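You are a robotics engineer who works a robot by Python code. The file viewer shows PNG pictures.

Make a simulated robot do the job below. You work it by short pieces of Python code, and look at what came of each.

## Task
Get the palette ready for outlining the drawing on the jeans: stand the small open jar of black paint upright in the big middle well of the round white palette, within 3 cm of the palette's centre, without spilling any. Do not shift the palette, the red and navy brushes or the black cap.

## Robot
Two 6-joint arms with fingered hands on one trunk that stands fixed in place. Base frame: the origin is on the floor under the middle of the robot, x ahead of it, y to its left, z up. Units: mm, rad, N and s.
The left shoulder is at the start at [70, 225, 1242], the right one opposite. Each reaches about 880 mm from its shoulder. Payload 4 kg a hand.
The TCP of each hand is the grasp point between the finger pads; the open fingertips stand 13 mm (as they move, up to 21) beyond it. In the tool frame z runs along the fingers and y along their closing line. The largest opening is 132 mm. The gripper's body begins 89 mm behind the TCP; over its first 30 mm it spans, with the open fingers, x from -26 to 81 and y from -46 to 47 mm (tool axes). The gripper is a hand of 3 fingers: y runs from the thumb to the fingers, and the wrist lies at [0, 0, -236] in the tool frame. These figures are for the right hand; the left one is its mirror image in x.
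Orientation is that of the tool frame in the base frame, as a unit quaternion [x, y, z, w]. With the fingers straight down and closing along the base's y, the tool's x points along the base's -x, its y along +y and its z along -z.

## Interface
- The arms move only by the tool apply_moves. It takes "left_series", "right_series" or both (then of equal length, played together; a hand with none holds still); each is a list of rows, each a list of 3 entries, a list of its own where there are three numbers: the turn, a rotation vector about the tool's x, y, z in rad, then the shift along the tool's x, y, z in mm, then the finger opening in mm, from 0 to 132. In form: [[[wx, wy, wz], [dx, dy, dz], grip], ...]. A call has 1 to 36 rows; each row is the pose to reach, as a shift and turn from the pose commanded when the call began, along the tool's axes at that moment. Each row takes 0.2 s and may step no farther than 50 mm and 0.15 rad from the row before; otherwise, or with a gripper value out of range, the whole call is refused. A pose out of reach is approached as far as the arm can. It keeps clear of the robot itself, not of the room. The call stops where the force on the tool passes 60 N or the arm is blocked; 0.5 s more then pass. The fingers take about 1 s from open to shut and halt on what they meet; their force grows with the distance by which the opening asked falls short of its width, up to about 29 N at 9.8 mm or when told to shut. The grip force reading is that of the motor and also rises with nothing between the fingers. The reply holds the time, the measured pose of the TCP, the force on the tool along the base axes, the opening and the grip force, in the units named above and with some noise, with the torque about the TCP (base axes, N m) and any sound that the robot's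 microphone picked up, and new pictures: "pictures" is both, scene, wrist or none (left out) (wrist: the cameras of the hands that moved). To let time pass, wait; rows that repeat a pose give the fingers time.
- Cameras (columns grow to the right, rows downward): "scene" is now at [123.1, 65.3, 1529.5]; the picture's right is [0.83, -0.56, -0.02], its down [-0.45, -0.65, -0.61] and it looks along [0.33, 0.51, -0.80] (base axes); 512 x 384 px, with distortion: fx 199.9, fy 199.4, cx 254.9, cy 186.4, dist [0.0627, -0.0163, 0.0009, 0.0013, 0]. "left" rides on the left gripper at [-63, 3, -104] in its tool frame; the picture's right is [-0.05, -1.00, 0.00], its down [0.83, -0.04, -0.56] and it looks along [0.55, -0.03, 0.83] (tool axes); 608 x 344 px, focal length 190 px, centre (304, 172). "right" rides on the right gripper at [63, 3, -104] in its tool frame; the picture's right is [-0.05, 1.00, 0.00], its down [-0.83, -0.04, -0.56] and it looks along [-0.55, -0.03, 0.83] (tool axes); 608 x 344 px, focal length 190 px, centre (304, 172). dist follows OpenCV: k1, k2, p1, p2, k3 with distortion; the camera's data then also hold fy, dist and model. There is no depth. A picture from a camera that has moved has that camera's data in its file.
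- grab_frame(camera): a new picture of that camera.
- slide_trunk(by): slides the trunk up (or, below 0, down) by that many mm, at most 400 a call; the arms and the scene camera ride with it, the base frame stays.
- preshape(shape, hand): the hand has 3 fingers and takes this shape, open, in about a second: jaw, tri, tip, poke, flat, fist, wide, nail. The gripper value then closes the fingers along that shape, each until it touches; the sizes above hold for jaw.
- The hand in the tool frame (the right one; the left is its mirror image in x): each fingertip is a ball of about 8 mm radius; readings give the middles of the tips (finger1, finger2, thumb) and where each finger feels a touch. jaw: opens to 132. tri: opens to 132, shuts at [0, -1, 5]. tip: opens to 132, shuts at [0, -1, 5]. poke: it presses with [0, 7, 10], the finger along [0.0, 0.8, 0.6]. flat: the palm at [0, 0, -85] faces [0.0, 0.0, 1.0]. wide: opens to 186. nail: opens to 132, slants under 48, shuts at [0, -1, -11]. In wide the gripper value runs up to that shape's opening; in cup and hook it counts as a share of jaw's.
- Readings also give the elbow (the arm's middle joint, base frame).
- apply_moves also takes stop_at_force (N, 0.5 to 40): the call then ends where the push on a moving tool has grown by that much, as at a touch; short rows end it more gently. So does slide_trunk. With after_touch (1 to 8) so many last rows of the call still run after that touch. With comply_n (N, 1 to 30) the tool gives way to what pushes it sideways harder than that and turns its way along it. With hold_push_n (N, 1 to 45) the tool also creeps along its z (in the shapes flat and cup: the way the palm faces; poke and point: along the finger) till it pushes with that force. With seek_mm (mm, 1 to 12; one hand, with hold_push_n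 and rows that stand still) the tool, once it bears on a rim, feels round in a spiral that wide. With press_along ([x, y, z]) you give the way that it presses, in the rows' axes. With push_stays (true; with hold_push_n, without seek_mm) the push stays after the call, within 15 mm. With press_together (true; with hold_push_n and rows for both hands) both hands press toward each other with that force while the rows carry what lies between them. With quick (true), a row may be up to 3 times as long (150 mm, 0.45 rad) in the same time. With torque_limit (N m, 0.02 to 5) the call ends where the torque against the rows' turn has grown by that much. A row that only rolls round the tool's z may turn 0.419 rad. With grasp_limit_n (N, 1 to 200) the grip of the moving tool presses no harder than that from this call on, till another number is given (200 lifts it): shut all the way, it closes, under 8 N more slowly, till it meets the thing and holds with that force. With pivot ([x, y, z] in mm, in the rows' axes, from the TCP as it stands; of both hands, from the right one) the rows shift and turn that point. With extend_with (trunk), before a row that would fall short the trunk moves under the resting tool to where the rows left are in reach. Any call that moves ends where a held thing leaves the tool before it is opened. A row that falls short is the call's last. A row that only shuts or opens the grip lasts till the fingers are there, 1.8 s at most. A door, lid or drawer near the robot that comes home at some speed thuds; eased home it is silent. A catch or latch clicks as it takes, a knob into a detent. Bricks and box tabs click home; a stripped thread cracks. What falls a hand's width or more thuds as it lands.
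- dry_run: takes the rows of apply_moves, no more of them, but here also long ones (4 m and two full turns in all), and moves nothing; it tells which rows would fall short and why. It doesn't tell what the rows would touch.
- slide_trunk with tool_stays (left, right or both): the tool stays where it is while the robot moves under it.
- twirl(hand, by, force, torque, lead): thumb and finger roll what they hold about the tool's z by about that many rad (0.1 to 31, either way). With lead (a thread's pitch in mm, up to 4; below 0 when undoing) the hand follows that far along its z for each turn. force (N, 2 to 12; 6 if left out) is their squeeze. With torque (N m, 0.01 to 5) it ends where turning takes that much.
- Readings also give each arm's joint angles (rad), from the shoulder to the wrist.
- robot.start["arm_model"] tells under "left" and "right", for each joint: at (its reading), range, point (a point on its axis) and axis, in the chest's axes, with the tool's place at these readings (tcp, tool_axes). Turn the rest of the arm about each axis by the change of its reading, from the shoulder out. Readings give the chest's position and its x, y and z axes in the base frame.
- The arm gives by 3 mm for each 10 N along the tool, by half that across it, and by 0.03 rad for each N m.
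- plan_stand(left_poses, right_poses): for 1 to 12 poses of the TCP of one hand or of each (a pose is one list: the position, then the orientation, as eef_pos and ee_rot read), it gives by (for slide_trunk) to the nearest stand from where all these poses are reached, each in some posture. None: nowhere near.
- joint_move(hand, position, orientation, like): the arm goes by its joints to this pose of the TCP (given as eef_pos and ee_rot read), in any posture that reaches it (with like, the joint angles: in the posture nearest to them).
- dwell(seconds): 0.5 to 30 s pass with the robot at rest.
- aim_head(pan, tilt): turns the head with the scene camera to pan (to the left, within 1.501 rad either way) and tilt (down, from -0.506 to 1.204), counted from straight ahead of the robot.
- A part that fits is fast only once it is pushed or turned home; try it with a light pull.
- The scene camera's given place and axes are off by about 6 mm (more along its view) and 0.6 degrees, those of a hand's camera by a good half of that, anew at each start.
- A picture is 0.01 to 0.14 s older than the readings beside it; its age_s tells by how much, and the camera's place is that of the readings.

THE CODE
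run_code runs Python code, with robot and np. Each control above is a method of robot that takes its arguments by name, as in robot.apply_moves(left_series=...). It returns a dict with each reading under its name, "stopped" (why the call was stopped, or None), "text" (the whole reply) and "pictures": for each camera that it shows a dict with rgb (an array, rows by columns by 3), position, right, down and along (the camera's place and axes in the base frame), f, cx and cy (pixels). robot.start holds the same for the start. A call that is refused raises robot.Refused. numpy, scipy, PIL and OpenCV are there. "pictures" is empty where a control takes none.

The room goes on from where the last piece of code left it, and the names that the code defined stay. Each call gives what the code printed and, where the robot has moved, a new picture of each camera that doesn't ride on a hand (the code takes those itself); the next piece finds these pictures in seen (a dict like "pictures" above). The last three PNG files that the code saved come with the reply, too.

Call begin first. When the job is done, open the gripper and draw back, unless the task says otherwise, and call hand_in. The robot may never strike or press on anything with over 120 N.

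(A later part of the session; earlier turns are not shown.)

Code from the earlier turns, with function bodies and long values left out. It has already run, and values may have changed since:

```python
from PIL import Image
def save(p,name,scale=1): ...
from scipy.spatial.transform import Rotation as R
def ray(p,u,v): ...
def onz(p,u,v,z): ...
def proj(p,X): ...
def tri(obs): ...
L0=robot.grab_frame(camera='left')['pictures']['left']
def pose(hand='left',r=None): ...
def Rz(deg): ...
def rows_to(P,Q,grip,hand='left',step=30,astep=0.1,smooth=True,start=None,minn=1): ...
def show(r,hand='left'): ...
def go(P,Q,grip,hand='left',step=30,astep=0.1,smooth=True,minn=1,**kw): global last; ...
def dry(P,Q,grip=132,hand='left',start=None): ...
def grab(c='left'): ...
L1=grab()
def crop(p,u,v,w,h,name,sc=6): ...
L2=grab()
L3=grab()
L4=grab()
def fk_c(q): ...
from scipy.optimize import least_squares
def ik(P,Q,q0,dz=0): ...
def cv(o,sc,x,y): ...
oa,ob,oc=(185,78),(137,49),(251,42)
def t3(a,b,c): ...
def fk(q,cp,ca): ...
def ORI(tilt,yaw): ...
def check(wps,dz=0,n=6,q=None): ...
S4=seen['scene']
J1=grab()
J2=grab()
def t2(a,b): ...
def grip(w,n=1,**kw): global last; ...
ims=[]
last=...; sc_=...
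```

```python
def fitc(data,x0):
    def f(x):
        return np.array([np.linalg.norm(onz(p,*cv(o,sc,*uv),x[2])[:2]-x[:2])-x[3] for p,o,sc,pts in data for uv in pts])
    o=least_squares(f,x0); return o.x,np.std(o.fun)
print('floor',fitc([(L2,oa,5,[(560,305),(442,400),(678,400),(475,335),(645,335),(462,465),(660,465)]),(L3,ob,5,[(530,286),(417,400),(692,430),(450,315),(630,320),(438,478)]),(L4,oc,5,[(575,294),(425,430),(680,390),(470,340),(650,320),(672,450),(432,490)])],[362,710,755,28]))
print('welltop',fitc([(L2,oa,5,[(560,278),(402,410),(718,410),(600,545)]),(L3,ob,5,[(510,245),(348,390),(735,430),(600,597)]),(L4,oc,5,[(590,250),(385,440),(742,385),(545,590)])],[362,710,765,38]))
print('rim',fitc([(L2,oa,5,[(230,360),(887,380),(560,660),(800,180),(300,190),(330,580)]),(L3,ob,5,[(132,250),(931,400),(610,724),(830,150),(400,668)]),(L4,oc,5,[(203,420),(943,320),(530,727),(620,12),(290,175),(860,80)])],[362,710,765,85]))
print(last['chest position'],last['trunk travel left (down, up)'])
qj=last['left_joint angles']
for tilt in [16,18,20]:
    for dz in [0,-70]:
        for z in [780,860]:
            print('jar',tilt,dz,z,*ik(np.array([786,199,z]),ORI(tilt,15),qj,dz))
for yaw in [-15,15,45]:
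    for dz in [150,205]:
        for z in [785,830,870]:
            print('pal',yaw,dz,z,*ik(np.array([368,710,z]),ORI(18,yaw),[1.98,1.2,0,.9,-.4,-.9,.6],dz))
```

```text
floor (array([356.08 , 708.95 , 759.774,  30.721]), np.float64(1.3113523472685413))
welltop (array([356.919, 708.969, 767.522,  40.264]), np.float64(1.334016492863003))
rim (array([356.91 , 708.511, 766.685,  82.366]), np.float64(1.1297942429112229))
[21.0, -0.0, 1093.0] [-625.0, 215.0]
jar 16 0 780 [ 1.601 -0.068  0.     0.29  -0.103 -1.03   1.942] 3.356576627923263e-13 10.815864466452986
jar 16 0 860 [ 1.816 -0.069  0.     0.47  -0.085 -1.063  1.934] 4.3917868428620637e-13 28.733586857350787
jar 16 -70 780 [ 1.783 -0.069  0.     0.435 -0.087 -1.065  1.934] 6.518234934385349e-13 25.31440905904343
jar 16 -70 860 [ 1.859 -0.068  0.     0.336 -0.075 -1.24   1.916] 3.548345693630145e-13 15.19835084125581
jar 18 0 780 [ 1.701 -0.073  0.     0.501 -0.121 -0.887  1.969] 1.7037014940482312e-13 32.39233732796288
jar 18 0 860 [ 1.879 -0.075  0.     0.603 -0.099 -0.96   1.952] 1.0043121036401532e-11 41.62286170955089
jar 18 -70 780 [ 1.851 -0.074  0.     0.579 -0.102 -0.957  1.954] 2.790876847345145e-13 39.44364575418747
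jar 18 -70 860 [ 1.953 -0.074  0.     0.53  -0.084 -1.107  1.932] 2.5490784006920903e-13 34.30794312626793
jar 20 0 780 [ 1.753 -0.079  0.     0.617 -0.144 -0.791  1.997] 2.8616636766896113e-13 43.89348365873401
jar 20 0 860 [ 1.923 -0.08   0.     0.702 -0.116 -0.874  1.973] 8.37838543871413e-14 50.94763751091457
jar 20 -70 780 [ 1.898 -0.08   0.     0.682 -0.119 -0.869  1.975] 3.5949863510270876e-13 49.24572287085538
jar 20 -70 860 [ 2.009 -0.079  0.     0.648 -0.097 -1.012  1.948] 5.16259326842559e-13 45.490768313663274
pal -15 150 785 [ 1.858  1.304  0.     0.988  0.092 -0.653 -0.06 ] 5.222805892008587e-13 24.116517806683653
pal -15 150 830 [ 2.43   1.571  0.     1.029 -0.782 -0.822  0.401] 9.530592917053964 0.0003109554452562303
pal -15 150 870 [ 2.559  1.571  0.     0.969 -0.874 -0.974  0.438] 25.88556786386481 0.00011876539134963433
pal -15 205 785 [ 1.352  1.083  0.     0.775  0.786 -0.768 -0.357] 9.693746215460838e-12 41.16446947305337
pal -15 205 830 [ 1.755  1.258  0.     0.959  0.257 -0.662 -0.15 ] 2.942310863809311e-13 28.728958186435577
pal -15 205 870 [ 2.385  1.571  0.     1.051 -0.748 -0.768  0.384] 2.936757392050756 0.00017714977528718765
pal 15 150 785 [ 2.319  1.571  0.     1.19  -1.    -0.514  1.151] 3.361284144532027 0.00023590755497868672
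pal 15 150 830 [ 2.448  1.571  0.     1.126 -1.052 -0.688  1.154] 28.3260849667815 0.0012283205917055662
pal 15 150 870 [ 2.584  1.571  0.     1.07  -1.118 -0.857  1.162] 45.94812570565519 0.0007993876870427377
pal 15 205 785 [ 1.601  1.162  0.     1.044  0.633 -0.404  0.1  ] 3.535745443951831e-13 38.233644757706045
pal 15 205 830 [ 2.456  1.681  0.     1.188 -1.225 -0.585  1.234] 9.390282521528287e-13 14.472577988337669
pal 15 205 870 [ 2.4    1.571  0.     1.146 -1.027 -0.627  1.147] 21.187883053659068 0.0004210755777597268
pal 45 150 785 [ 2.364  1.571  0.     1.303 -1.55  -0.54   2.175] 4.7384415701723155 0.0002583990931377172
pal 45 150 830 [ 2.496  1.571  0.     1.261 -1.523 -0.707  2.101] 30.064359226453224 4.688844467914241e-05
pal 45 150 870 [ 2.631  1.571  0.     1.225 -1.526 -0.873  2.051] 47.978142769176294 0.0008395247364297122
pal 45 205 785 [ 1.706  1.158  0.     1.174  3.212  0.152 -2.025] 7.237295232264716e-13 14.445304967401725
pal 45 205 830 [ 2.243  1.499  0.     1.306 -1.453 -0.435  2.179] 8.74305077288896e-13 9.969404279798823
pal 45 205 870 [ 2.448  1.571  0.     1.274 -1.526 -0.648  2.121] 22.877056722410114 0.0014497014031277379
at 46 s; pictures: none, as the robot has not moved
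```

```python
for dz in [100,150,200]:
    print('dz',dz)
    q=ik(np.array([600,450,860]),ORI(19,60),[2.1,.6,0,1.3,-.4,-.6,2.2],dz)[0]
    for yaw in [75,90,105,120,135,150,165,180,195]:
        out=[]
        for z in [795,850]:
            q,e,sv=ik(np.array([366,711,z]),ORI(19,yaw),q,dz); out.append((q,round(e,1),round(sv,1)))
        print(yaw,*out[0],'|',*out[1])
    q=np.array([1.6,1.1,0,.8,0,-.9,0.])
    for yaw in [-30,-60,-90,-120,-150,-165]:
        out=[]
        for z in [795,850]:
            q,e,sv=ik(np.array([366,711,z]),ORI(19,yaw),q,dz); out.append((q,round(e,1),round(sv,1)))
        print(yaw,*out[0],'|',*out[1])
```

```text
dz 100
75 [ 2.584  1.571  0.     1.359 -1.807 -0.916  2.85 ] 22.0 0.0 | [ 2.761  1.571  0.     1.331 -1.795 -1.119  2.766] 42.5 0.0
90 [ 2.606  1.571  0.     1.382 -1.843 -1.004  3.13 ] 8.8 0.0 | [ 2.773  1.571  0.     1.36  -1.836 -1.195  3.053] 28.5 0.0
105 [ 2.862  1.759  0.     1.357 -2.038 -1.271  3.29 ] 0.0 25.4 | [ 2.787  1.571  0.     1.367 -1.84  -1.266  3.305] 13.4 0.0
120 [ 2.207  1.214  0.     1.262 -1.33  -0.858  3.551] 0.0 40.9 | [ 2.666  1.464  0.     1.348 -1.689 -1.225  3.552] 0.0 14.3
135 [ 2.071  1.113  0.     1.144 -1.067 -0.884  3.651] 0.0 44.5 | [ 2.393  1.248  0.     1.236 -1.338 -1.106  3.713] 0.0 38.6
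150 [ 1.946  1.043  0.     1.005 -0.819 -0.951  3.736] 0.0 44.9 | [ 2.234  1.145  0.     1.107 -1.08  -1.11   3.824] 0.0 44.0
165 [ 1.816  0.995  0.     0.845 -0.587 -1.052  3.827] 0.0 41.7 | [ 2.097  1.08   0.     0.963 -0.847 -1.161  3.924] 0.0 43.6
180 [ 1.667  0.962  0.     0.656 -0.36  -1.181  3.933] 0.0 33.5 | [ 1.961  1.039  0.     0.806 -0.63  -1.241  4.03 ] 0.0 39.2
195 [ 1.454  0.939  0.     0.395 -0.1   -1.355  4.06 ] 0.0 16.3 | [ 1.818  1.015  0.     0.636 -0.42  -1.342  4.151] 0.0 31.1
-30 [ 2.471  1.571  0.     0.967 -0.742 -0.955  0.099] 3.2 0.0 | [ 2.658  1.571  0.     0.892 -0.88  -1.153  0.154] 22.0 0.0
-60 [ 3.367  1.947  0.     0.645 -1.652 -1.519 -0.364] 0.0 25.3 | [ 3.171  1.786  0.     0.798 -1.41  -1.512 -0.27 ] 0.0 19.7
-90 [ 3.985  2.088  0.     0.187 -2.335 -1.653 -1.065] 6.0 0.0 | [ 4.387  2.06   0.    -0.057 -2.689 -1.657 -1.133] 0.0 16.8
-120 [ 4.058  2.14   0.     0.187 -2.564 -1.689 -1.526] 12.8 0.0 | [ 4.193  2.11   0.     0.187 -2.672 -1.796 -1.534] 3.1 0.0
-150 [ 4.106  2.197  0.     0.187 -2.772 -1.675 -1.988] 5.7 0.0 | [ 4.459  2.174  0.    -0.069 -3.063 -1.646 -2.037] 0.0 19.9
-165 [ 4.289  2.228  0.    -0.021 -2.994 -1.543 -2.245] 0.0 16.9 | [ 4.628  2.19   0.    -0.263 -3.268 -1.505 -2.244] 0.0 34.5
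dz 150
75 [ 2.289  1.446  0.     1.371 -1.717 -0.625  2.971] 0.0 19.0 | [ 2.598  1.571  0.     1.356 -1.804 -0.934  2.841] 24.9 0.0
90 [ 2.845  1.872  0.     1.327 -2.142 -1.133  3.033] 0.0 41.6 | [ 2.62   1.571  0.     1.379 -1.841 -1.021  3.122] 11.6 0.0
105 [ 3.027  1.987  0.     1.253 -2.271 -1.318  3.191] 0.0 53.0 | [ 2.808  1.706  0.     1.369 -1.981 -1.234  3.312] 0.0 18.4
120 [ 3.186  2.074  0.     1.153 -2.376 -1.456  3.344] 0.0 58.1 | [ 3.089  1.904  0.     1.275 -2.193 -1.492  3.422] 0.0 41.4
135 [ 3.335  2.141  0.     1.025 -2.465 -1.554  3.494] 0.0 57.6 | [ 3.272  2.012  0.     1.158 -2.323 -1.636  3.555] 0.0 49.7
150 [ 3.484  2.192  0.     0.869 -2.545 -1.615  3.642] 0.0 51.5 | [ 3.429  2.085  0.     1.021 -2.425 -1.727  3.697] 0.0 50.8
165 [ 3.647  2.229  0.     0.673 -2.624 -1.638  3.786] 0.0 39.3 | [ 3.576  2.135  0.     0.863 -2.508 -1.778  3.844] 0.0 46.2
180 [ 3.888  2.26   0.     0.362 -2.754 -1.588  3.906] 0.0 14.9 | [ 3.728  2.168  0.     0.681 -2.585 -1.793  3.994] 0.0 36.6
195 [ 4.015  2.252  0.     0.187 -2.783 -1.55   4.088] 8.9 0.0 | [ 4.341  2.224  0.    -0.071 -3.035 -1.525  4.033] 0.0 20.9
-30 [ 1.732  1.249  0.     0.858  0.258 -0.84  -0.375] 0.0 28.3 | [ 2.484  1.571  0.     0.958 -0.75  -0.974  0.101] 5.7 0.0
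-60 [ 1.155  1.062  0.     0.325  0.693 -1.296 -0.816] 0.0 10.0 | [ 1.746  1.212  0.     0.669  0.122 -1.169 -0.729] 0.0 24.3
-90 [ 1.081  1.016  0.     0.187  0.605 -1.414 -1.198] 17.6 0.0 | [ 1.228  1.058  0.     0.187  0.47  -1.514 -1.176] 4.7 0.0
-120 [ 1.132  0.968  0.     0.187  0.398 -1.427 -1.615] 24.1 0.0 | [ 1.27   1.006  0.     0.187  0.276 -1.53  -1.604] 11.4 0.0
-150 [ 1.161  0.915  0.     0.187  0.212 -1.398 -2.032] 17.1 0.0 | [ 1.29   0.949  0.     0.187  0.104 -1.503 -2.033] 4.2 0.0
-165 [ 1.166  0.889  0.     0.187  0.135 -1.368 -2.241] 8.9 0.0 | [ 1.083  0.918  0.    -0.071  0.199 -1.595 -2.239] 0.0 21.4
dz 200
75 [ 1.801  1.136  0.     1.24  -1.238 -0.253  2.908] 0.0 21.7 | [ 2.452  1.571  0.     1.381 -1.837 -0.758  2.926] 0.9 0.0
90 [ 3.002  2.076  0.     1.193 -2.333 -1.147  2.921] 0.0 64.8 | [ 2.811  1.836  0.     1.341 -2.108 -1.115  3.052] 0.0 37.1
105 [ 3.133  2.143  0.     1.113 -2.427 -1.275  3.105] 0.0 66.4 | [ 3.006  1.963  0.     1.269 -2.246 -1.314  3.204] 0.0 50.4
120 [ 3.269  2.2    0.     1.002 -2.509 -1.376  3.273] 0.0 63.6 | [ 3.17   2.056  0.     1.169 -2.355 -1.459  3.354] 0.0 56.7
135 [ 3.414  2.248  0.     0.854 -2.585 -1.446  3.43 ] 0.0 55.6 | [ 3.322  2.127  0.     1.044 -2.447 -1.562  3.503] 0.0 57.1
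150 [ 3.582  2.286  0.     0.653 -2.664 -1.475  3.576] 0.0 40.8 | [ 3.471  2.179  0.     0.891 -2.527 -1.627  3.65 ] 0.0 52.0
165 [ 3.932  2.326  0.     0.187 -2.855 -1.364  3.666] 0.1 0.0 | [ 3.63   2.218  0.     0.702 -2.605 -1.654  3.795] 0.0 40.9
180 [ 3.93   2.308  0.     0.187 -2.797 -1.41   3.888] 12.8 0.0 | [ 3.842  2.248  0.     0.43  -2.716 -1.623  3.923] 0.0 20.3
195 [ 3.921  2.286  0.     0.187 -2.721 -1.447  4.108] 23.4 0.0 | [ 4.024  2.248  0.     0.187 -2.789 -1.56   4.084] 7.2 0.0
-30 [ 1.269  1.076  0.     0.635  0.784 -0.951 -0.533] 0.0 31.8 | [ 1.789  1.275  0.     0.878  0.181 -0.832 -0.342] 0.0 26.3
-60 [ 0.898  0.997  0.     0.187  0.922 -1.268 -0.808] 13.6 0.0 | [ 0.817  1.045  0.    -0.025  0.963 -1.438 -0.699] 0.0 15.9
-90 [ 0.965  0.972  0.     0.187  0.714 -1.32  -1.218] 31.8 0.0 | [ 1.092  1.021  0.     0.187  0.595 -1.424 -1.198] 15.9 0.0
-120 [ 1.021  0.931  0.     0.187  0.497 -1.331 -1.625] 38.2 0.0 | [ 1.143  0.973  0.     0.187  0.388 -1.437 -1.615] 22.5 0.0
-150 [ 1.054  0.88   0.     0.187  0.302 -1.3   -2.031] 31.4 0.0 | [ 1.171  0.919  0.     0.187  0.204 -1.408 -2.033] 15.4 0.0
-165 [ 1.061  0.856  0.     0.187  0.221 -1.269 -2.236] 23.4 0.0 | [ 1.176  0.894  0.     0.187  0.127 -1.379 -2.243] 7.2 0.0
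at 46 s; pictures: none, as the robot has not moved
```

```python
FL=R.from_euler('z',180,degrees=True)
def OF(tilt,yaw): return ORI(tilt,yaw)*FL
q=np.array([1.7,-0.07,0,.5,-.12,-.89,-1.17])
for dz in [0,30,60]:
    for tilt in [18,19,20]:
        print(dz,tilt,*ik(np.array([786,199,778]),OF(tilt,15),q,dz))
for dz in [0,50,100]:
    print('dz',dz)
    check([([786,199,780],OF(19,15)),([770,199,880],OF(19,15)),([620,330,890],OF(19,50)),([500,520,880],OF(19,120)),([400,680,860],OF(19,160)),([366,711,850],OF(19,160)),([366,711,795],OF(19,160))],dz=dz,n=2,q=q)
```

```text
0 18 [ 1.695 -0.073  0.     0.495 -0.122 -0.886 -1.172] 3.909905501690049e-13 31.84541690257968
0 19 [ 1.724 -0.076  0.     0.559 -0.133 -0.836 -1.159] 1.906849685908927e-13 38.20252478156716
0 20 [ 1.748 -0.078  0.     0.613 -0.144 -0.79  -1.145] 1.4768263641666917e-11 43.50393367037464
30 18 [ 1.596 -0.072  0.     0.39  -0.13  -0.893 -1.171] 2.651246525198325e-13 21.377425999901128
30 19 [ 1.636 -0.074  0.     0.476 -0.141 -0.831 -1.155] 5.847916792472355e-13 30.194881215510037
30 20 [ 1.665 -0.077  0.     0.541 -0.154 -0.78  -1.139] 2.5536223177691547e-13 36.771037123684465
60 18 [ 1.449 -0.07   0.     0.187 -0.135 -0.945 -1.179] 1.9761725284195315 0.00036306973186702113
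60 19 [ 1.498 -0.072  0.     0.293 -0.147 -0.877 -1.161] 1.4314693727726308e-12 11.394963613335365
60 20 [ 1.555 -0.075  0.     0.414 -0.162 -0.798 -1.14 ] 1.0933521688260213e-12 24.20251573890891
dz 0
[778. 199. 830.] [ 1.896 -0.08   0.     0.74  -0.116 -0.826 -1.164] 0.0 54.5
[770. 199. 880.] [ 2.024 -0.082  0.     0.835 -0.099 -0.858 -1.176] 0.0 62.3
[695. 264. 885.] [ 2.275 -0.004  0.     1.321 -0.282 -0.673 -0.802] 0.0 93.1
[620. 330. 890.] [ 2.441  0.137  0.     1.618 -0.581 -0.635 -0.356] 0.0 86.3
[560. 425. 885.] [ 2.473  0.381  0.     1.635 -0.848 -0.855  0.246] 0.0 88.8
[500. 520. 880.] [ 2.49   0.669  0.     1.521 -0.971 -1.12   0.655] 0.0 86.8
[450. 600. 870.] [ 2.518  0.909  0.     1.379 -1.077 -1.281  0.803] 0.0 72.5
[400. 680. 860.] [ 2.468  1.062  0.     1.109 -1.062 -1.396  0.852] 0.0 53.7
[383. 696. 855.] [ 2.509  1.125  0.     1.104 -1.132 -1.411  0.832] 0.0 48.6
[366. 711. 850.] [ 2.553  1.188  0.     1.092 -1.202 -1.43   0.807] 0.0 42.8
[366. 711. 822.] [ 2.453  1.174  0.     1.081 -1.146 -1.35   0.803] 0.0 43.1
[366. 711. 795.] [ 2.34   1.149  0.     1.06  -1.07  -1.268  0.789] 0.0 43.7
dz 50
[778. 199. 830.] [ 1.79  -0.078  0.     0.69  -0.134 -0.771 -1.148] 0.0 50.6
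[770. 199. 880.] [ 1.941 -0.082  0.     0.834 -0.116 -0.778 -1.157] 0.0 62.8
[695. 264. 885.] [ 2.184 -0.004  0.     1.322 -0.321 -0.584 -0.754] 0.0 87.7
[620. 330. 890.] [ 2.339  0.137  0.     1.621 -0.656 -0.542 -0.268] 0.0 73.9
[560. 425. 885.] [ 2.365  0.381  0.     1.636 -0.899 -0.76   0.316] 0.0 81.1
[500. 520. 880.] [ 2.377  0.667  0.     1.519 -0.984 -1.014  0.692] 0.0 82.5
[450. 600. 870.] [ 2.391  0.902  0.     1.371 -1.055 -1.162  0.819] 0.0 70.1
[400. 680. 860.] [ 2.316  1.047  0.     1.093 -0.987 -1.272  0.845] 0.0 52.4
[383. 696. 855.] [ 2.343  1.104  0.     1.085 -1.042 -1.278  0.823] 0.0 48.1
[366. 711. 850.] [ 2.368  1.159  0.     1.069 -1.094 -1.285  0.795] 0.0 43.3
[366. 711. 822.] [ 2.244  1.127  0.     1.04  -1.003 -1.203  0.773] 0.0 44.0
[366. 711. 795.] [ 2.112  1.088  0.     1.001 -0.894 -1.126  0.74 ] 0.0 44.3
dz 100
[778. 199. 830.] [ 1.655 -0.076  0.     0.576 -0.152 -0.751 -1.137] 0.0 40.3
[770. 199. 880.] [ 1.838 -0.081  0.     0.791 -0.137 -0.719 -1.138] 0.0 59.7
[695. 264. 885.] [ 2.079 -0.004  0.     1.296 -0.365 -0.51  -0.703] 0.0 78.3
[620. 330. 890.] [ 2.225  0.135  0.     1.6   -0.738 -0.462 -0.171] 0.0 61.4
[560. 425. 885.] [ 2.245  0.372  0.     1.611 -0.941 -0.672  0.381] 0.0 73.0
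[500. 520. 880.] [ 2.248  0.649  0.     1.491 -0.974 -0.908  0.715] 0.0 77.7
[450. 600. 870.] [ 2.24   0.871  0.     1.336 -0.998 -1.039  0.815] 0.0 67.7
[400. 680. 860.] [ 2.13   1.005  0.     1.046 -0.862 -1.147  0.809] 0.0 51.3
[383. 696. 855.] [ 2.139  1.054  0.     1.033 -0.896 -1.143  0.782] 0.0 47.9
[366. 711. 850.] [ 2.142  1.099  0.     1.013 -0.923 -1.14   0.749] 0.0 44.2
[366. 711. 822.] [ 2.004  1.056  0.     0.964 -0.801 -1.07   0.707] 0.0 44.1
[366. 711. 795.] [ 1.861  1.01   0.     0.902 -0.664 -1.015  0.654] 0.0 43.3
at 46 s; pictures: none, as the robot has not moved
```

```python
go([730,185,930],ORI(19,15),56)
rows=[[[0,0,np.pi*(3*t*t-2*t**3)],[0,0,0],56] for t in np.linspace(0,1,21)[1:]]
print(robot.dry_run(left_series=rows)['text'])
last=robot.apply_moves(left_series=rows); show(last); print(last['left_joint angles'])
go([735,185,870],OF(19,15),56); last=robot.dwell(seconds=0.5); show(last)
J3=grab(); save(J3,'a.png',2)
u,v=proj(J3,[786,199,772])[0]; crop(J3,u,v,100,80,'b.png',10)
```

```text
t 47.7 stopped None pos [730.3, 185.0, 928.8] rot [-0.13, 0.978, 0.019, 0.163] F [-0.6, -0.5, 0.1] T [0.02, 0.01, 0.02] w 55.8 gf 0.1
every row is in reach
left fingertips at the last pose, as now bent (base frame): [[730.0, 148.0, 921.0], [752.0, 154.0, 929.0], [722.0, 220.0, 926.0]]
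t 52.0 stopped None pos [731.0, 184.6, 928.8] rot [0.977, 0.133, 0.163, -0.018] F [0.0, 1.0, -0.5] T [-0.02, -0.01, -0.01] w 55.8 gf 0.2
[2.267, -0.122, 0.0, 1.134, -0.049, -0.801, -1.166]
t 53.2 stopped None pos [735.1, 184.4, 869.7] rot [0.978, 0.127, 0.165, -0.02] F [0.1, 0.3, 0.3] T [-0.01, 0.01, -0.02] w 55.8 gf 0.1
t 53.7 stopped None pos [735.3, 184.4, 869.6] rot [0.978, 0.127, 0.165, -0.02] F [0.1, -0.1, 0.3] T [0.0, 0.03, -0.02] w 55.8 gf 0.1
b.png origin 254 90 scale 10
at 54 s; pictures: scene, a.png, b.png
```

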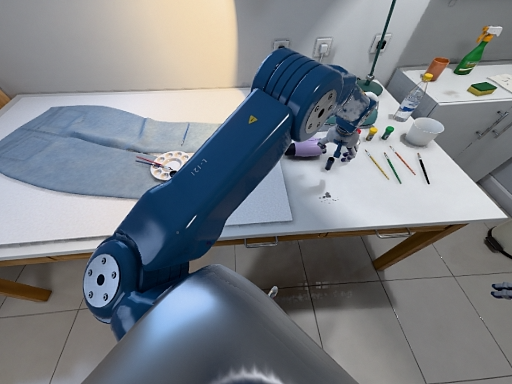

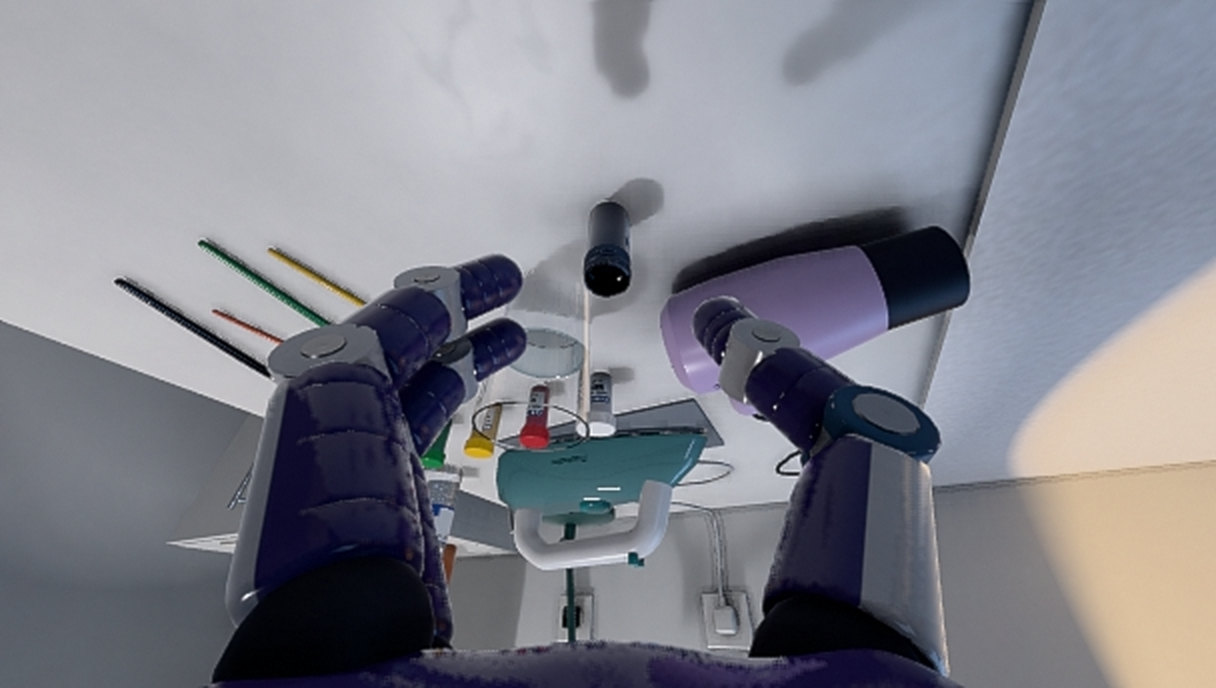

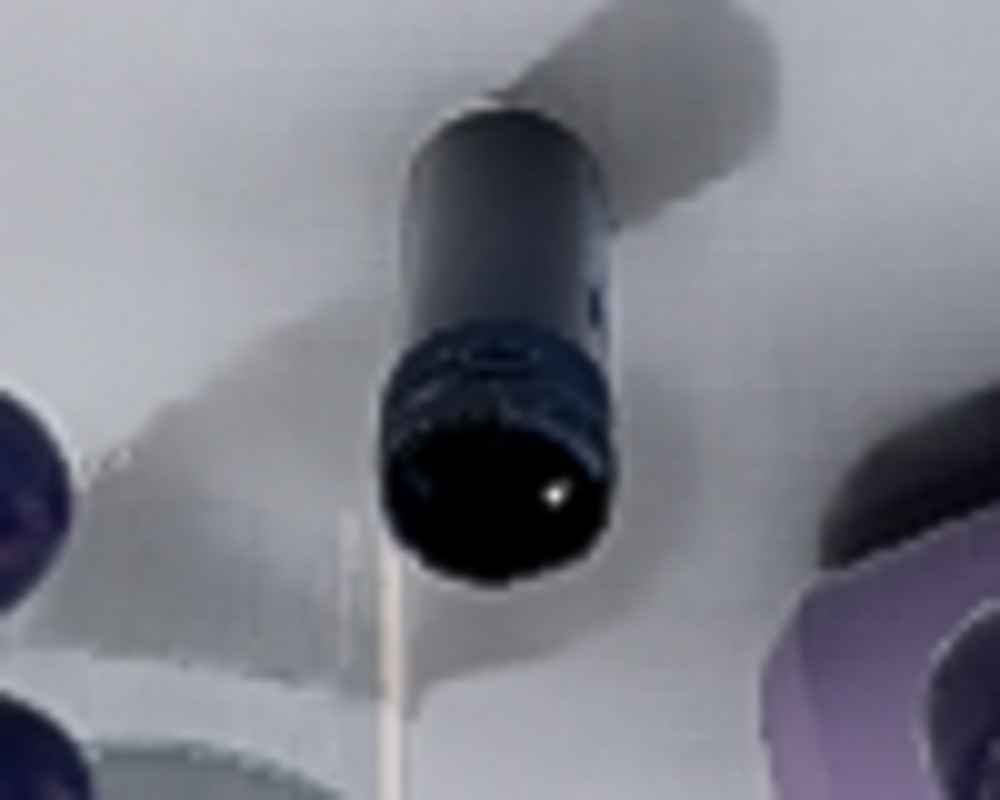

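```python
h=Rz(15).apply([1,0,0]); JAR=np.array([786.3,198.7,0])
go(JAR-45*h+[0,0,805],OF(19,15),56,step=15); last=robot.dwell(seconds=0.5); show(last); print(last['left_fingertips'])
J4=grab(); save(J4,'a.png',2)
def circ(c,r,z,n=60):
    t=np.linspace(0,2*np.pi,n); return np.c_[c[0]+r*np.cos(t),c[1]+r*np.sin(t),np.full(n,z)]
from PIL import ImageDraw
def overlay(p,C,w,hh,name,sc,curves):
    u,v=proj(p,C)[0]; u0,v0=crop(p,u,v,w,hh,name,sc); im=Image.open(name); d=ImageDraw.Draw(im)
    for cu in curves:
        uv=(proj(p,cu)-[u0,v0]+.5)*sc-.5
        for a in uv: d.ellipse([a[0]-1.5,a[1]-1.5,a[0]+1.5,a[1]+1.5],fill=(255,60,0))
    im.save(name); return u0,v0
overlay(J4,[786,199,772],120,110,'b.png',8,[circ(JAR,12.5,742),circ(JAR,12.5,797)])
```

```text
t 55.5 stopped None pos [742.9, 188.4, 810.1] rot [0.978, 0.128, 0.163, -0.027] F [-0.6, 0.4, 7.1] T [0.24, 0.09, 0.05] w 55.8 gf 0.0
left_touch [None, None, [-4.6, -41.1, 13.3]]
t 56.0 stopped None pos [742.7, 188.4, 810.4] rot [0.978, 0.128, 0.163, -0.028] F [-0.9, -0.4, 6.4] T [0.25, 0.06, 0.03] w 55.4 gf 0.1
left_touch [None, None, [-4.0, -41.2, 14.0]]
[[-12.5, 34.5, 5.2], [12.3, 35.2, 5.4], [-0.3, -37.1, 4.3]]
b.png origin 240 110 scale 8
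at 56 s; pictures: scene, a.png, b.png
```

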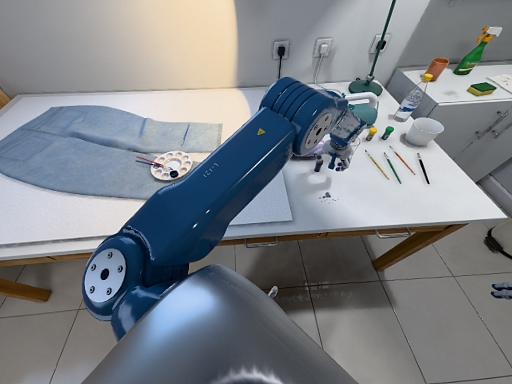

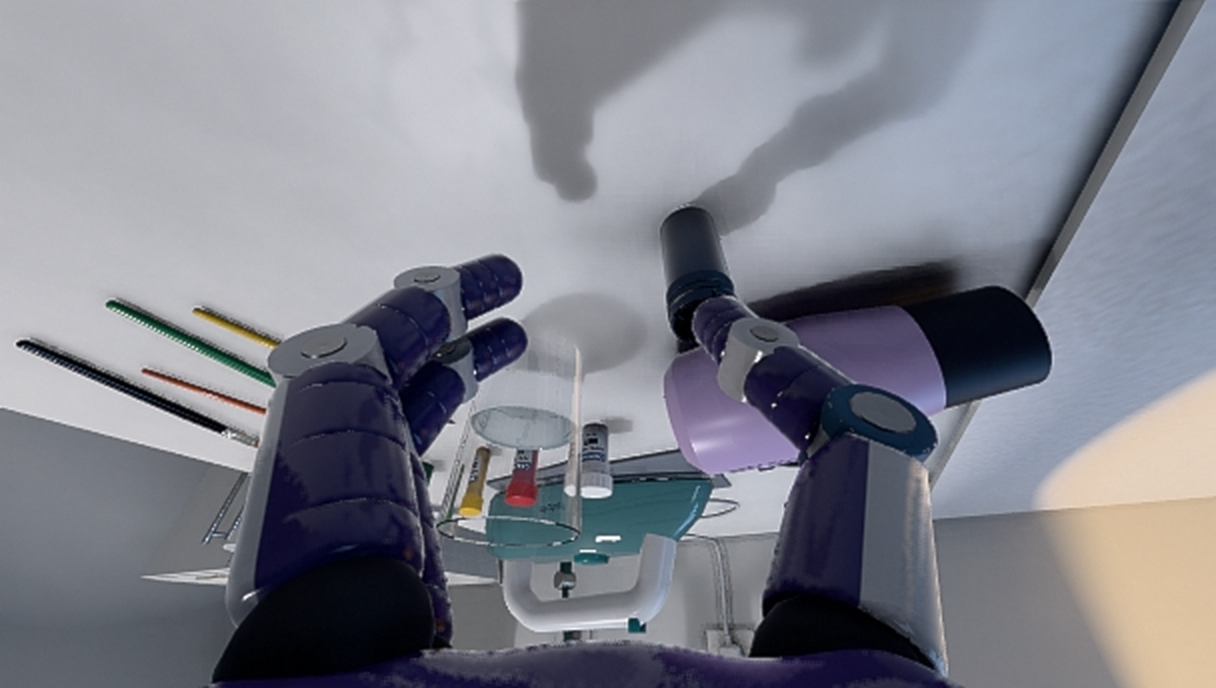

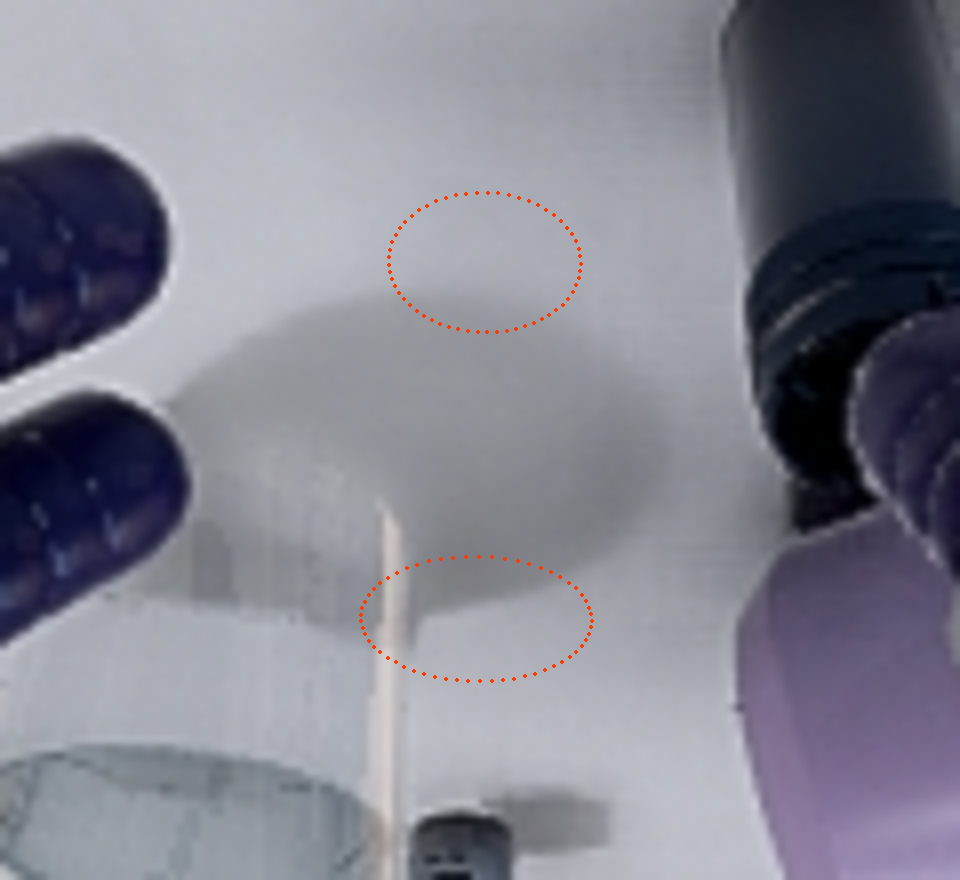

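```python
print(last['text'])
P,Q=pose(); print('contact',P+Q.apply([-4,-41.2,14]),'thumb',P+Q.apply([-.3,-37.1,4.3]))
b=onz(J4,688/2,208/2,742); print('near base edge',b)
d=b[:2]-J4['position'][:2]; d/=np.linalg.norm(d); c=b[:2]+12.5*d; print('base centre',c)
overlay(J4,[c[0],c[1],772],100,100,'b.png',9,[circ(c,12.5,742),circ(c,12.5,797)])
S5=grab('scene'); overlay(S5,[c[0],c[1],772],70,60,'c.png',12,[circ(c,12.5,742,12),circ(c,12.5,797,12)])
overlay(J3,[786,199,772],100,80,'a.png',9,[circ(JAR,12.5,742),circ(JAR,12.5,797)])
```

```text
clock: 56.0
left_eef_pos: [742.7, 188.4, 810.4]
left_ee_rot: [0.978, 0.128, 0.163, -0.028]
left_wrist_force: [-0.9, -0.4, 6.4]
left_mean force: [-0.69, -0.69, 5.93]
left_torque: [0.25, 0.06, 0.03]
left_width: 55.4
left_grip_force: 0.1
left_shape: jaw
left_fingertips: [[-12.5, 34.5, 5.2], [12.3, 35.2, 5.4], [-0.3, -37.1, 4.3]]
left_touch: [-, -, [-4.0, -41.2, 14.0]]
left_joint angles: [2.014, -0.117, 0.0, 1.047, -0.136, -0.644, -1.103]
left_elbow: [371.9, 190.6, 1202.3]
right_eef_pos: [624.7, -419.5, 788.5]
right_ee_rot: [-0.006, 1.0, 0.005, 0.005]
right_wrist_force: [-0.1, 0.7, 1.1]
right_mean force: [0.19, -0.07, 0.31]
right_torque: [0.02, 0.01, -0.02]
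right_width: 131.9
right_grip_force: 0.0
right_shape: jaw
right_fingertips: [[12.6, 73.8, 5.1], [-12.2, 73.5, 5.0], [0.3, -74.8, 3.7]]
right_joint angles: [2.068, 0.421, 0.0, 1.129, -0.227, -0.895, -1.817]
right_elbow: [345.5, -359.2, 1209.8]
trunk travel left (down, up): [-625.0, 215.0]
chest position: [20.7, -0.1, 1091.5]
chest axes: [[0.9998, 0.0, -0.0183], [0.0, 1.0, 0.0003], [0.0183, -0.0003, 0.9998]]
head pan, tilt: [0.7, 0.901]
contact [732.717 228.572 796.399] thumb [734.14  224.569 806.721]
near base edge [731.328 221.069 742.   ]
base centre [741.269 228.647]
b.png origin 301 89 scale 9
c.png origin 283 135 scale 12
a.png origin 254 90 scale 9
at 56 s; pictures: b.png, c.png, a.png
```

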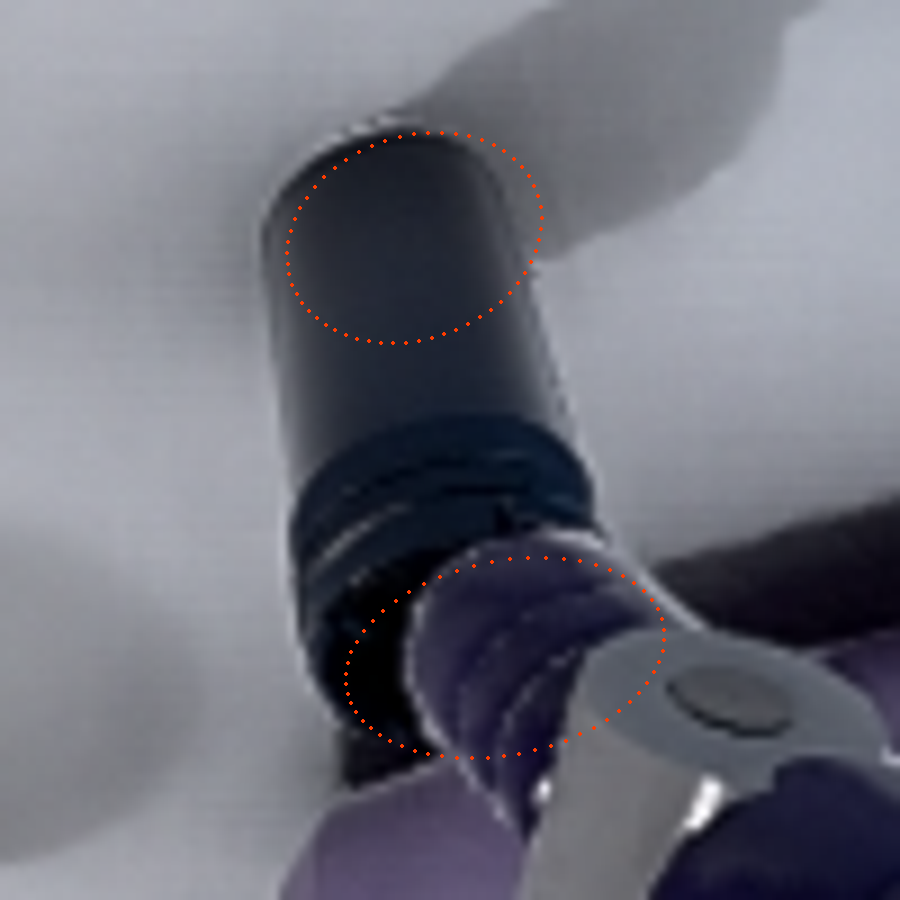

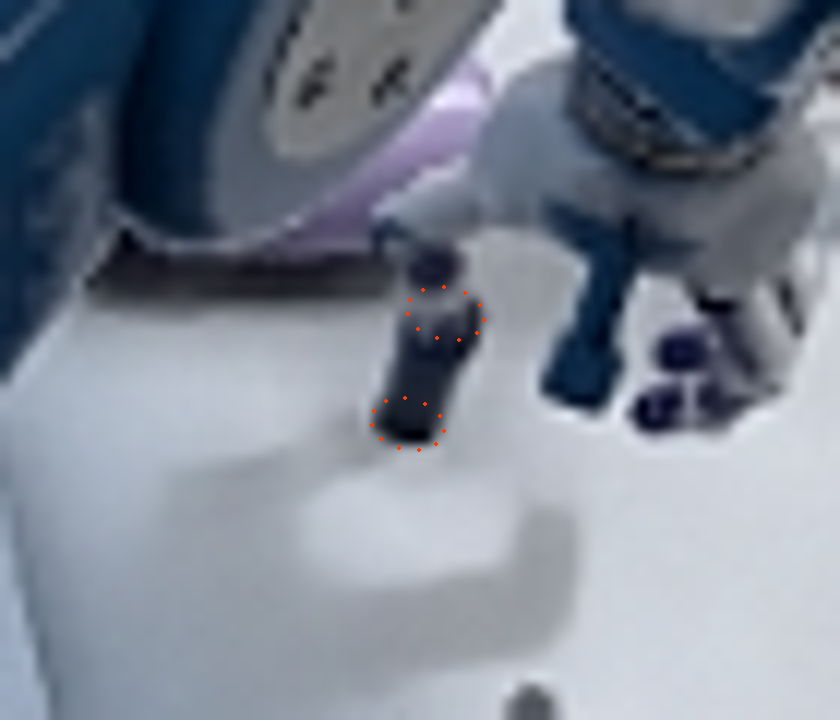

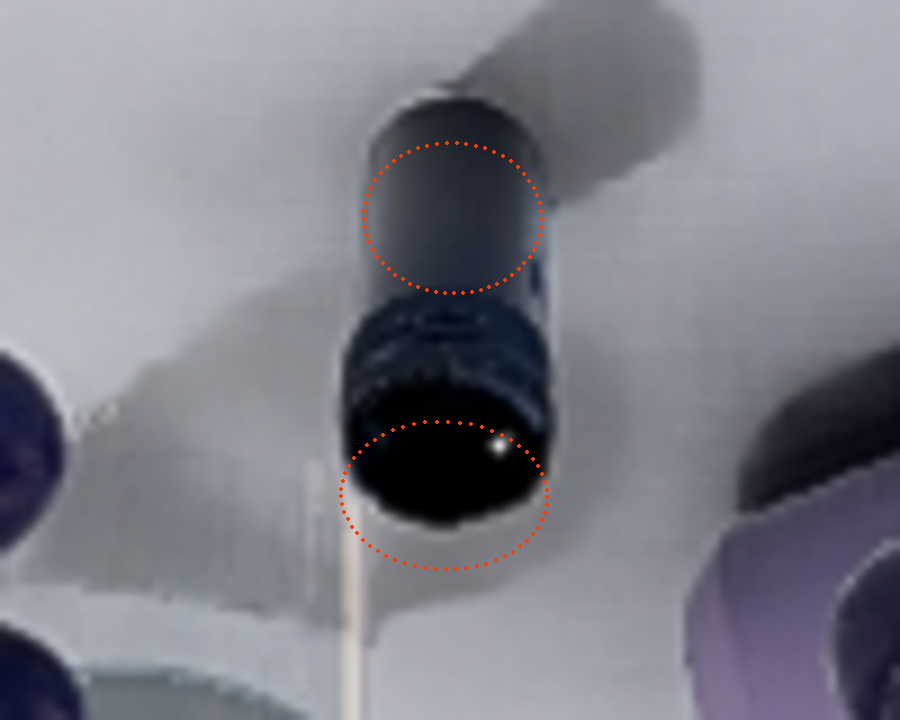

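```python
Qc=OF(19,15)
up=Qc.inv().apply([0,0,1])
rows=[[[0,0,0],(up*z).tolist(),56] for z in [1,2,3,4,5,6,7,8,10,12,15,19,24,30,37,44,50,54,56]]
last=robot.apply_moves(left_series=rows); show(last)
J5=grab(); last=robot.dwell(seconds=1.5); show(last); J6=grab()
save(J6,'a.png',2)
overlay(J6,[c[0],c[1],772],100,100,'b.png',9,[circ(c,12.5,742),circ(c,12.5,797)])
print(np.abs(J5['rgb'].astype(int)-J6['rgb']).mean())
```

```text
t 59.9 stopped None pos [741.4, 187.4, 862.4] rot [0.978, 0.128, 0.161, -0.024] F [0.4, -0.1, -0.6] T [0.01, 0.01, 0.02] w 54.8 gf 0.1
t 61.4 stopped None pos [741.7, 187.8, 862.9] rot [0.978, 0.128, 0.161, -0.024] F [-0.6, 0.5, -0.2] T [-0.02, -0.02, 0.02] w 54.8 gf 0.1
b.png origin 294 52 scale 9
3.434656772745818
at 61 s; pictures: scene, a.png, b.png
```

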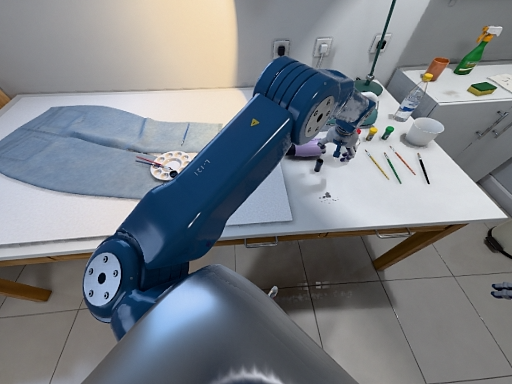

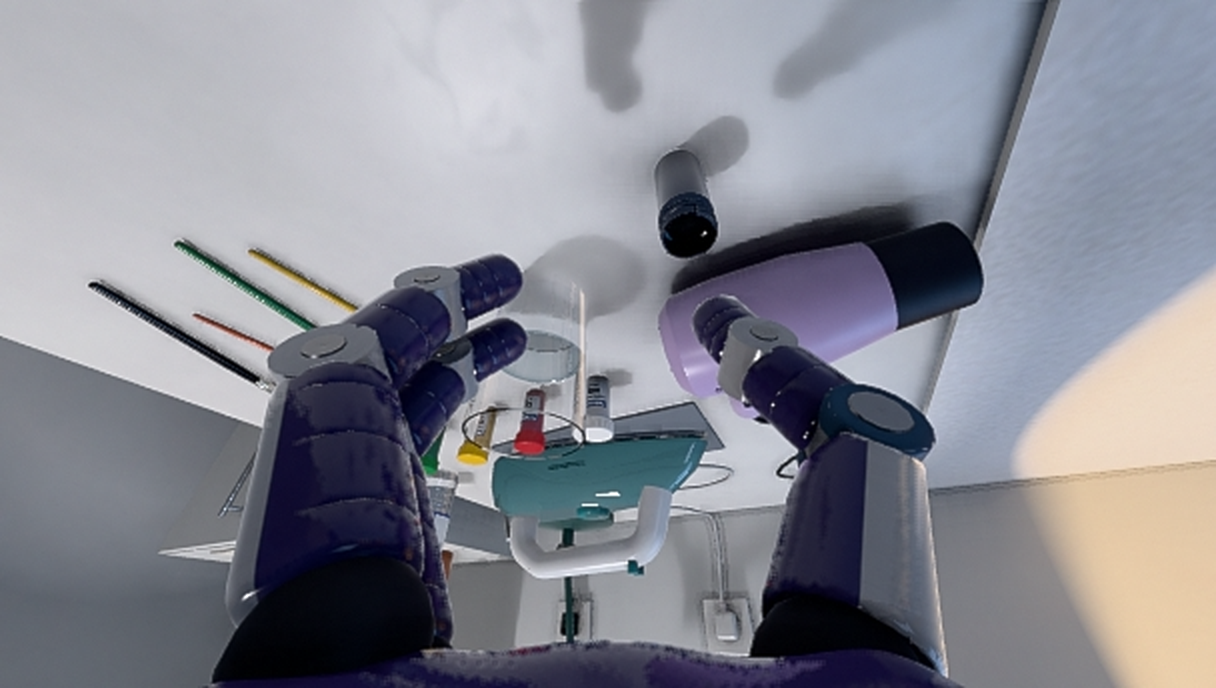

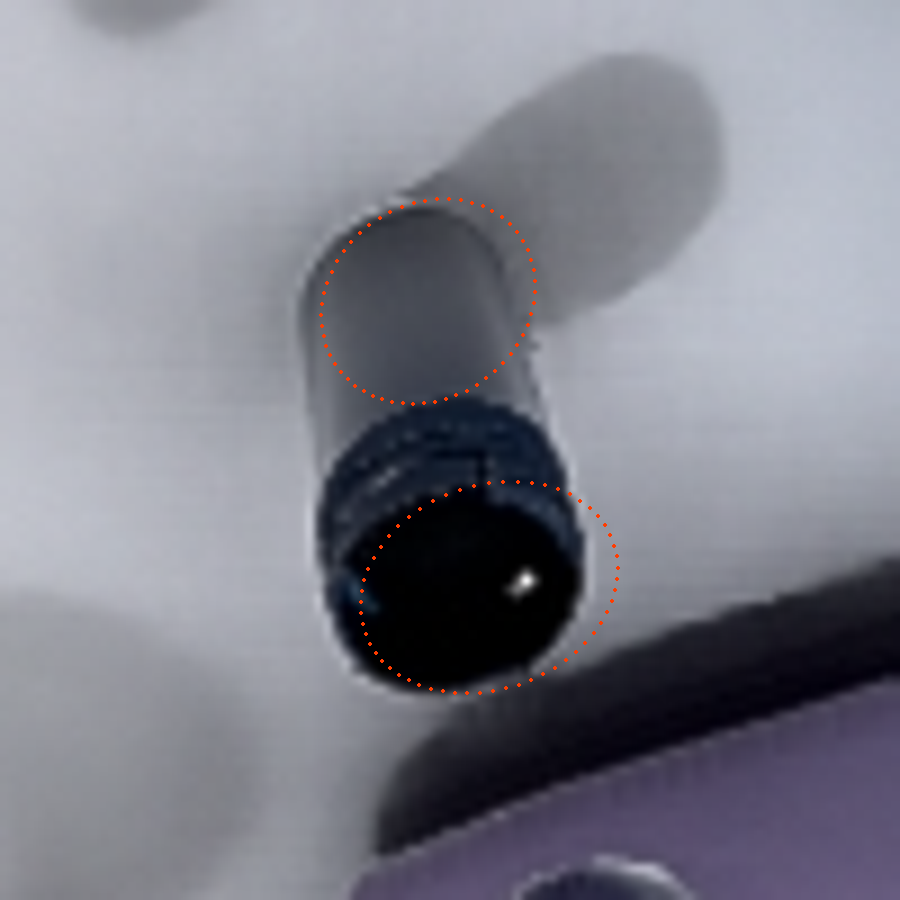

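```python
def sph(p,C,r=8,n=40):
    d=C-p['position']; L=np.linalg.norm(d); d/=L
    a=np.cross(d,[0,0,1.]);a/=np.linalg.norm(a);b=np.cross(d,a);t=np.linspace(0,2*np.pi,n)
    return C-d*r*r/L+r*np.sqrt(1-r*r/L/L)*(np.outer(np.cos(t),a)+np.outer(np.sin(t),b))
def tips(r=None):
    r=r or last; P,Q=pose('left',r); return P+Q.apply(np.array(r['left_fingertips']))
T=tips(); print(T, last['left_fingertips'])
overlay(J6,T.mean(0),180,90,'a.png',7,[sph(J6,t) for t in T])
for tilt in [8,10,12]:
    print(tilt,*ik(np.array([742,226,778]),OF(tilt,15),last['left_joint angles']))
check([([742,226,780],OF(11,15)),([730,226,880],OF(11,15)),([620,330,890],OF(11,50)),([500,520,880],OF(11,120)),([400,680,860],OF(11,160)),([366,711,850],OF(11,160)),([366,711,795],OF(11,160))],dz=0,n=2)
```

```text
[[740.775 151.895 853.762]
 [763.718 157.257 861.536]
 [733.511 224.042 858.219]] [[-12.5, 34.5, 5.2], [12.3, 35.2, 5.4], [-0.2, -37.1, 5.1]]
a.png origin 196 116 scale 7
8 [ 1.775 -0.011  0.     0.626 -0.042 -0.996 -1.277] 1.0763232748534897e-11 43.56702306657457
10 [ 1.82  -0.015  0.     0.724 -0.056 -0.909 -1.263] 2.467068342188026e-13 52.69432582959574
12 [ 1.857 -0.02   0.     0.806 -0.071 -0.831 -1.247] 2.934063266910013e-13 60.15543363951729
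[736. 226. 830.] [ 1.976 -0.018  0.     0.873 -0.058 -0.9   -1.259] 0.0 65.2
[730. 226. 880.] [ 2.086 -0.019  0.     0.929 -0.054 -0.954 -1.265] 0.0 69.5
[675. 278. 885.] [ 2.269  0.066  0.     1.272 -0.186 -0.818 -0.942] 0.0 93.1
[620. 330. 890.] [ 2.405  0.191  0.     1.5   -0.388 -0.768 -0.573] 0.0 96.9
[560. 425. 885.] [ 2.481  0.459  0.     1.575 -0.709 -0.886  0.072] 0.0 88.7
[500. 520. 880.] [ 2.556  0.77   0.     1.52  -0.938 -1.1    0.577] 0.0 80.3
[450. 600. 870.] [ 2.639  1.031  0.     1.407 -1.111 -1.269  0.772] 0.0 62.7
[400. 680. 860.] [ 2.67   1.206  0.     1.18  -1.182 -1.394  0.869] 0.0 43.0
[383. 696. 855.] [ 2.745  1.286  0.     1.167 -1.28  -1.438  0.846] 0.0 34.4
[366. 711. 850.] [ 2.844  1.378  0.     1.148 -1.4   -1.498  0.817] 0.0 23.7
[366. 711. 822.] [ 2.728  1.358  0.     1.141 -1.334 -1.402  0.813] 0.0 25.8
[366. 711. 795.] [ 2.585  1.319  0.     1.125 -1.236 -1.292  0.798] 0.0 29.6
at 61 s; pictures: a.png
```

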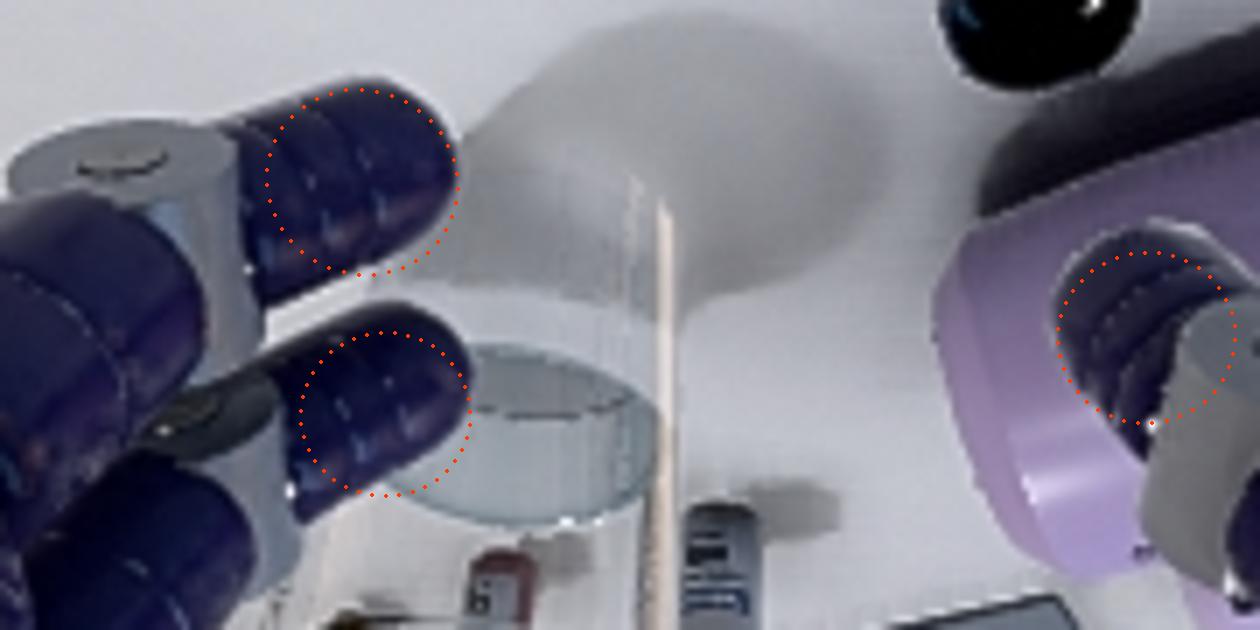

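```python
def corr(p,x):
    B=np.array([p['right'],p['down'],p['along']],float).T
    B2=B@R.from_rotvec(x[:3]).as_matrix()
    q=dict(p); q['position']=np.array(p['position'])+B@x[3:6]; q['right'],q['down'],q['along']=B2.T
    return q
H=lambda a: cv((0,0),2,*a)
LM={'yel':[(J1,H((984,134))),(J2,H((859,130))),(J3,H((270,250))),(J4,H((196,310))),(J6,H((251,252)))],
'grn':[(J1,H((1043,129))),(J2,H((919,123))),(J3,H((201,242))),(J4,H((109,303))),(J6,H((177,242)))],
'blk':[(J1,H((1184,35))),(J2,H((1052,28))),(J3,H((117,281))),(J4,H((19,343))),(J6,H((92,285)))],
'jar0':[(J1,cv((313,103),14,468,355)),(J2,cv((245,103),14,405,325)),(J3,cv((254,90),10,497,497))],
'stain':[(J1,H((744,415))),(J2,H((639,412))),(L0,H((727,188)))],
'corner':[(J1,H((676,604))),(J2,H((580,601))),(L0,H((650,368)))],
'navytip':[(L2,cv(oa,5,678,486)),(L3,cv(ob,5,696,513)),(L4,cv(oc,5,684,507)),(L1,cv((207,88),6,640,428))],
'redferr':[(L2,cv(oa,5,472,518)),(L3,cv(ob,5,456,555)),(L4,cv(oc,5,450,546)),(L1,cv((207,88),6,463,457))]}
tipobs=[cv((196,116),7,*a) for a in [(367,168),(392,380),(1145,312)]]
names=list(LM); X0=np.concatenate([tri([(p,*uv) for p,uv in LM[n]])[0] for n in names])
def f(x):
    r=[]
    for i,n in enumerate(names):
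        for p,uv in LM[n]: r+=list((proj(corr(p,x),x[6+3*i:9+3*i])[0]-uv)/1.0)
    r+=list(((proj(corr(J6,x),T)-np.array(tipobs))/1.0).ravel())
    r+=list(x[:3]/0.007)+list(x[3:6]/3.5)
    return np.array(r)
o=least_squares(f,np.r_[np.zeros(6),X0]); CE=o.x[:6]; print('cam err',CE, 'rms',np.std(o.fun), 'before',np.std(f(np.r_[np.zeros(6),X0])))
for i,n in enumerate(names): print(n,o.x[6+3*i:9+3*i])
print(o.fun.round(1))
C=lambda p: corr(p,CE)
top=onz(C(J6),*cv((294,52),9,457,592),797); print('jar top',top)
overlay(C(J6),[top[0],top[1],772],100,100,'b.png',9,[circ(top,12.5,742),circ(top,12.5,797)])
```

```text
cam err [-0.009 -0.001  0.002  0.224  1.416 -1.053] rms 0.5993240996104865 before 1.0378191341486716
yel [879.9   -16.52  742.578]
grn [885.568 -58.532 743.302]
blk [ 947.703 -136.451  745.436]
jar0 [783.211 198.501 796.182]
stain [657.053 129.718 741.402]
corner [476.556 173.675 751.595]
navytip [339.386 677.193 772.469]
redferr [328.333 731.149 775.92 ]
[-0.7  0.1  0.8 -0.2  0.5  0.1 -0.4  0.5 -0.  -0.6 -0.3 -0.2  0.6  0.3  0.4 -0.1 -0.3  0.   0.2  0.1 -0.6 -0.2  0.9  0.2  0.8 -0.1 -0.4  0.5 -0.  -0.4 -0.6
 -0.3  1.1  0.5  0.3  0.4 -0.2 -0.3  0.3  0.7 -0.1 -0.4 -0.2 -0.9  0.4  1.3 -0.1 -0.5 -1.   0.9  1.  -0.2  0.3 -0.4 -0.6 -0.3 -1.2  1.3  1.1 -0.7  0.5 -0.5
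 -1.  -0.1 -0.1 -1.4 -0.4  1.3 -0.5 -0.1 -1.2 -0.2  0.3  0.1  0.4 -0.3]
jar top [745.032 227.44  797.   ]
b.png origin 291 52 scale 9
at 61 s; pictures: b.png
```

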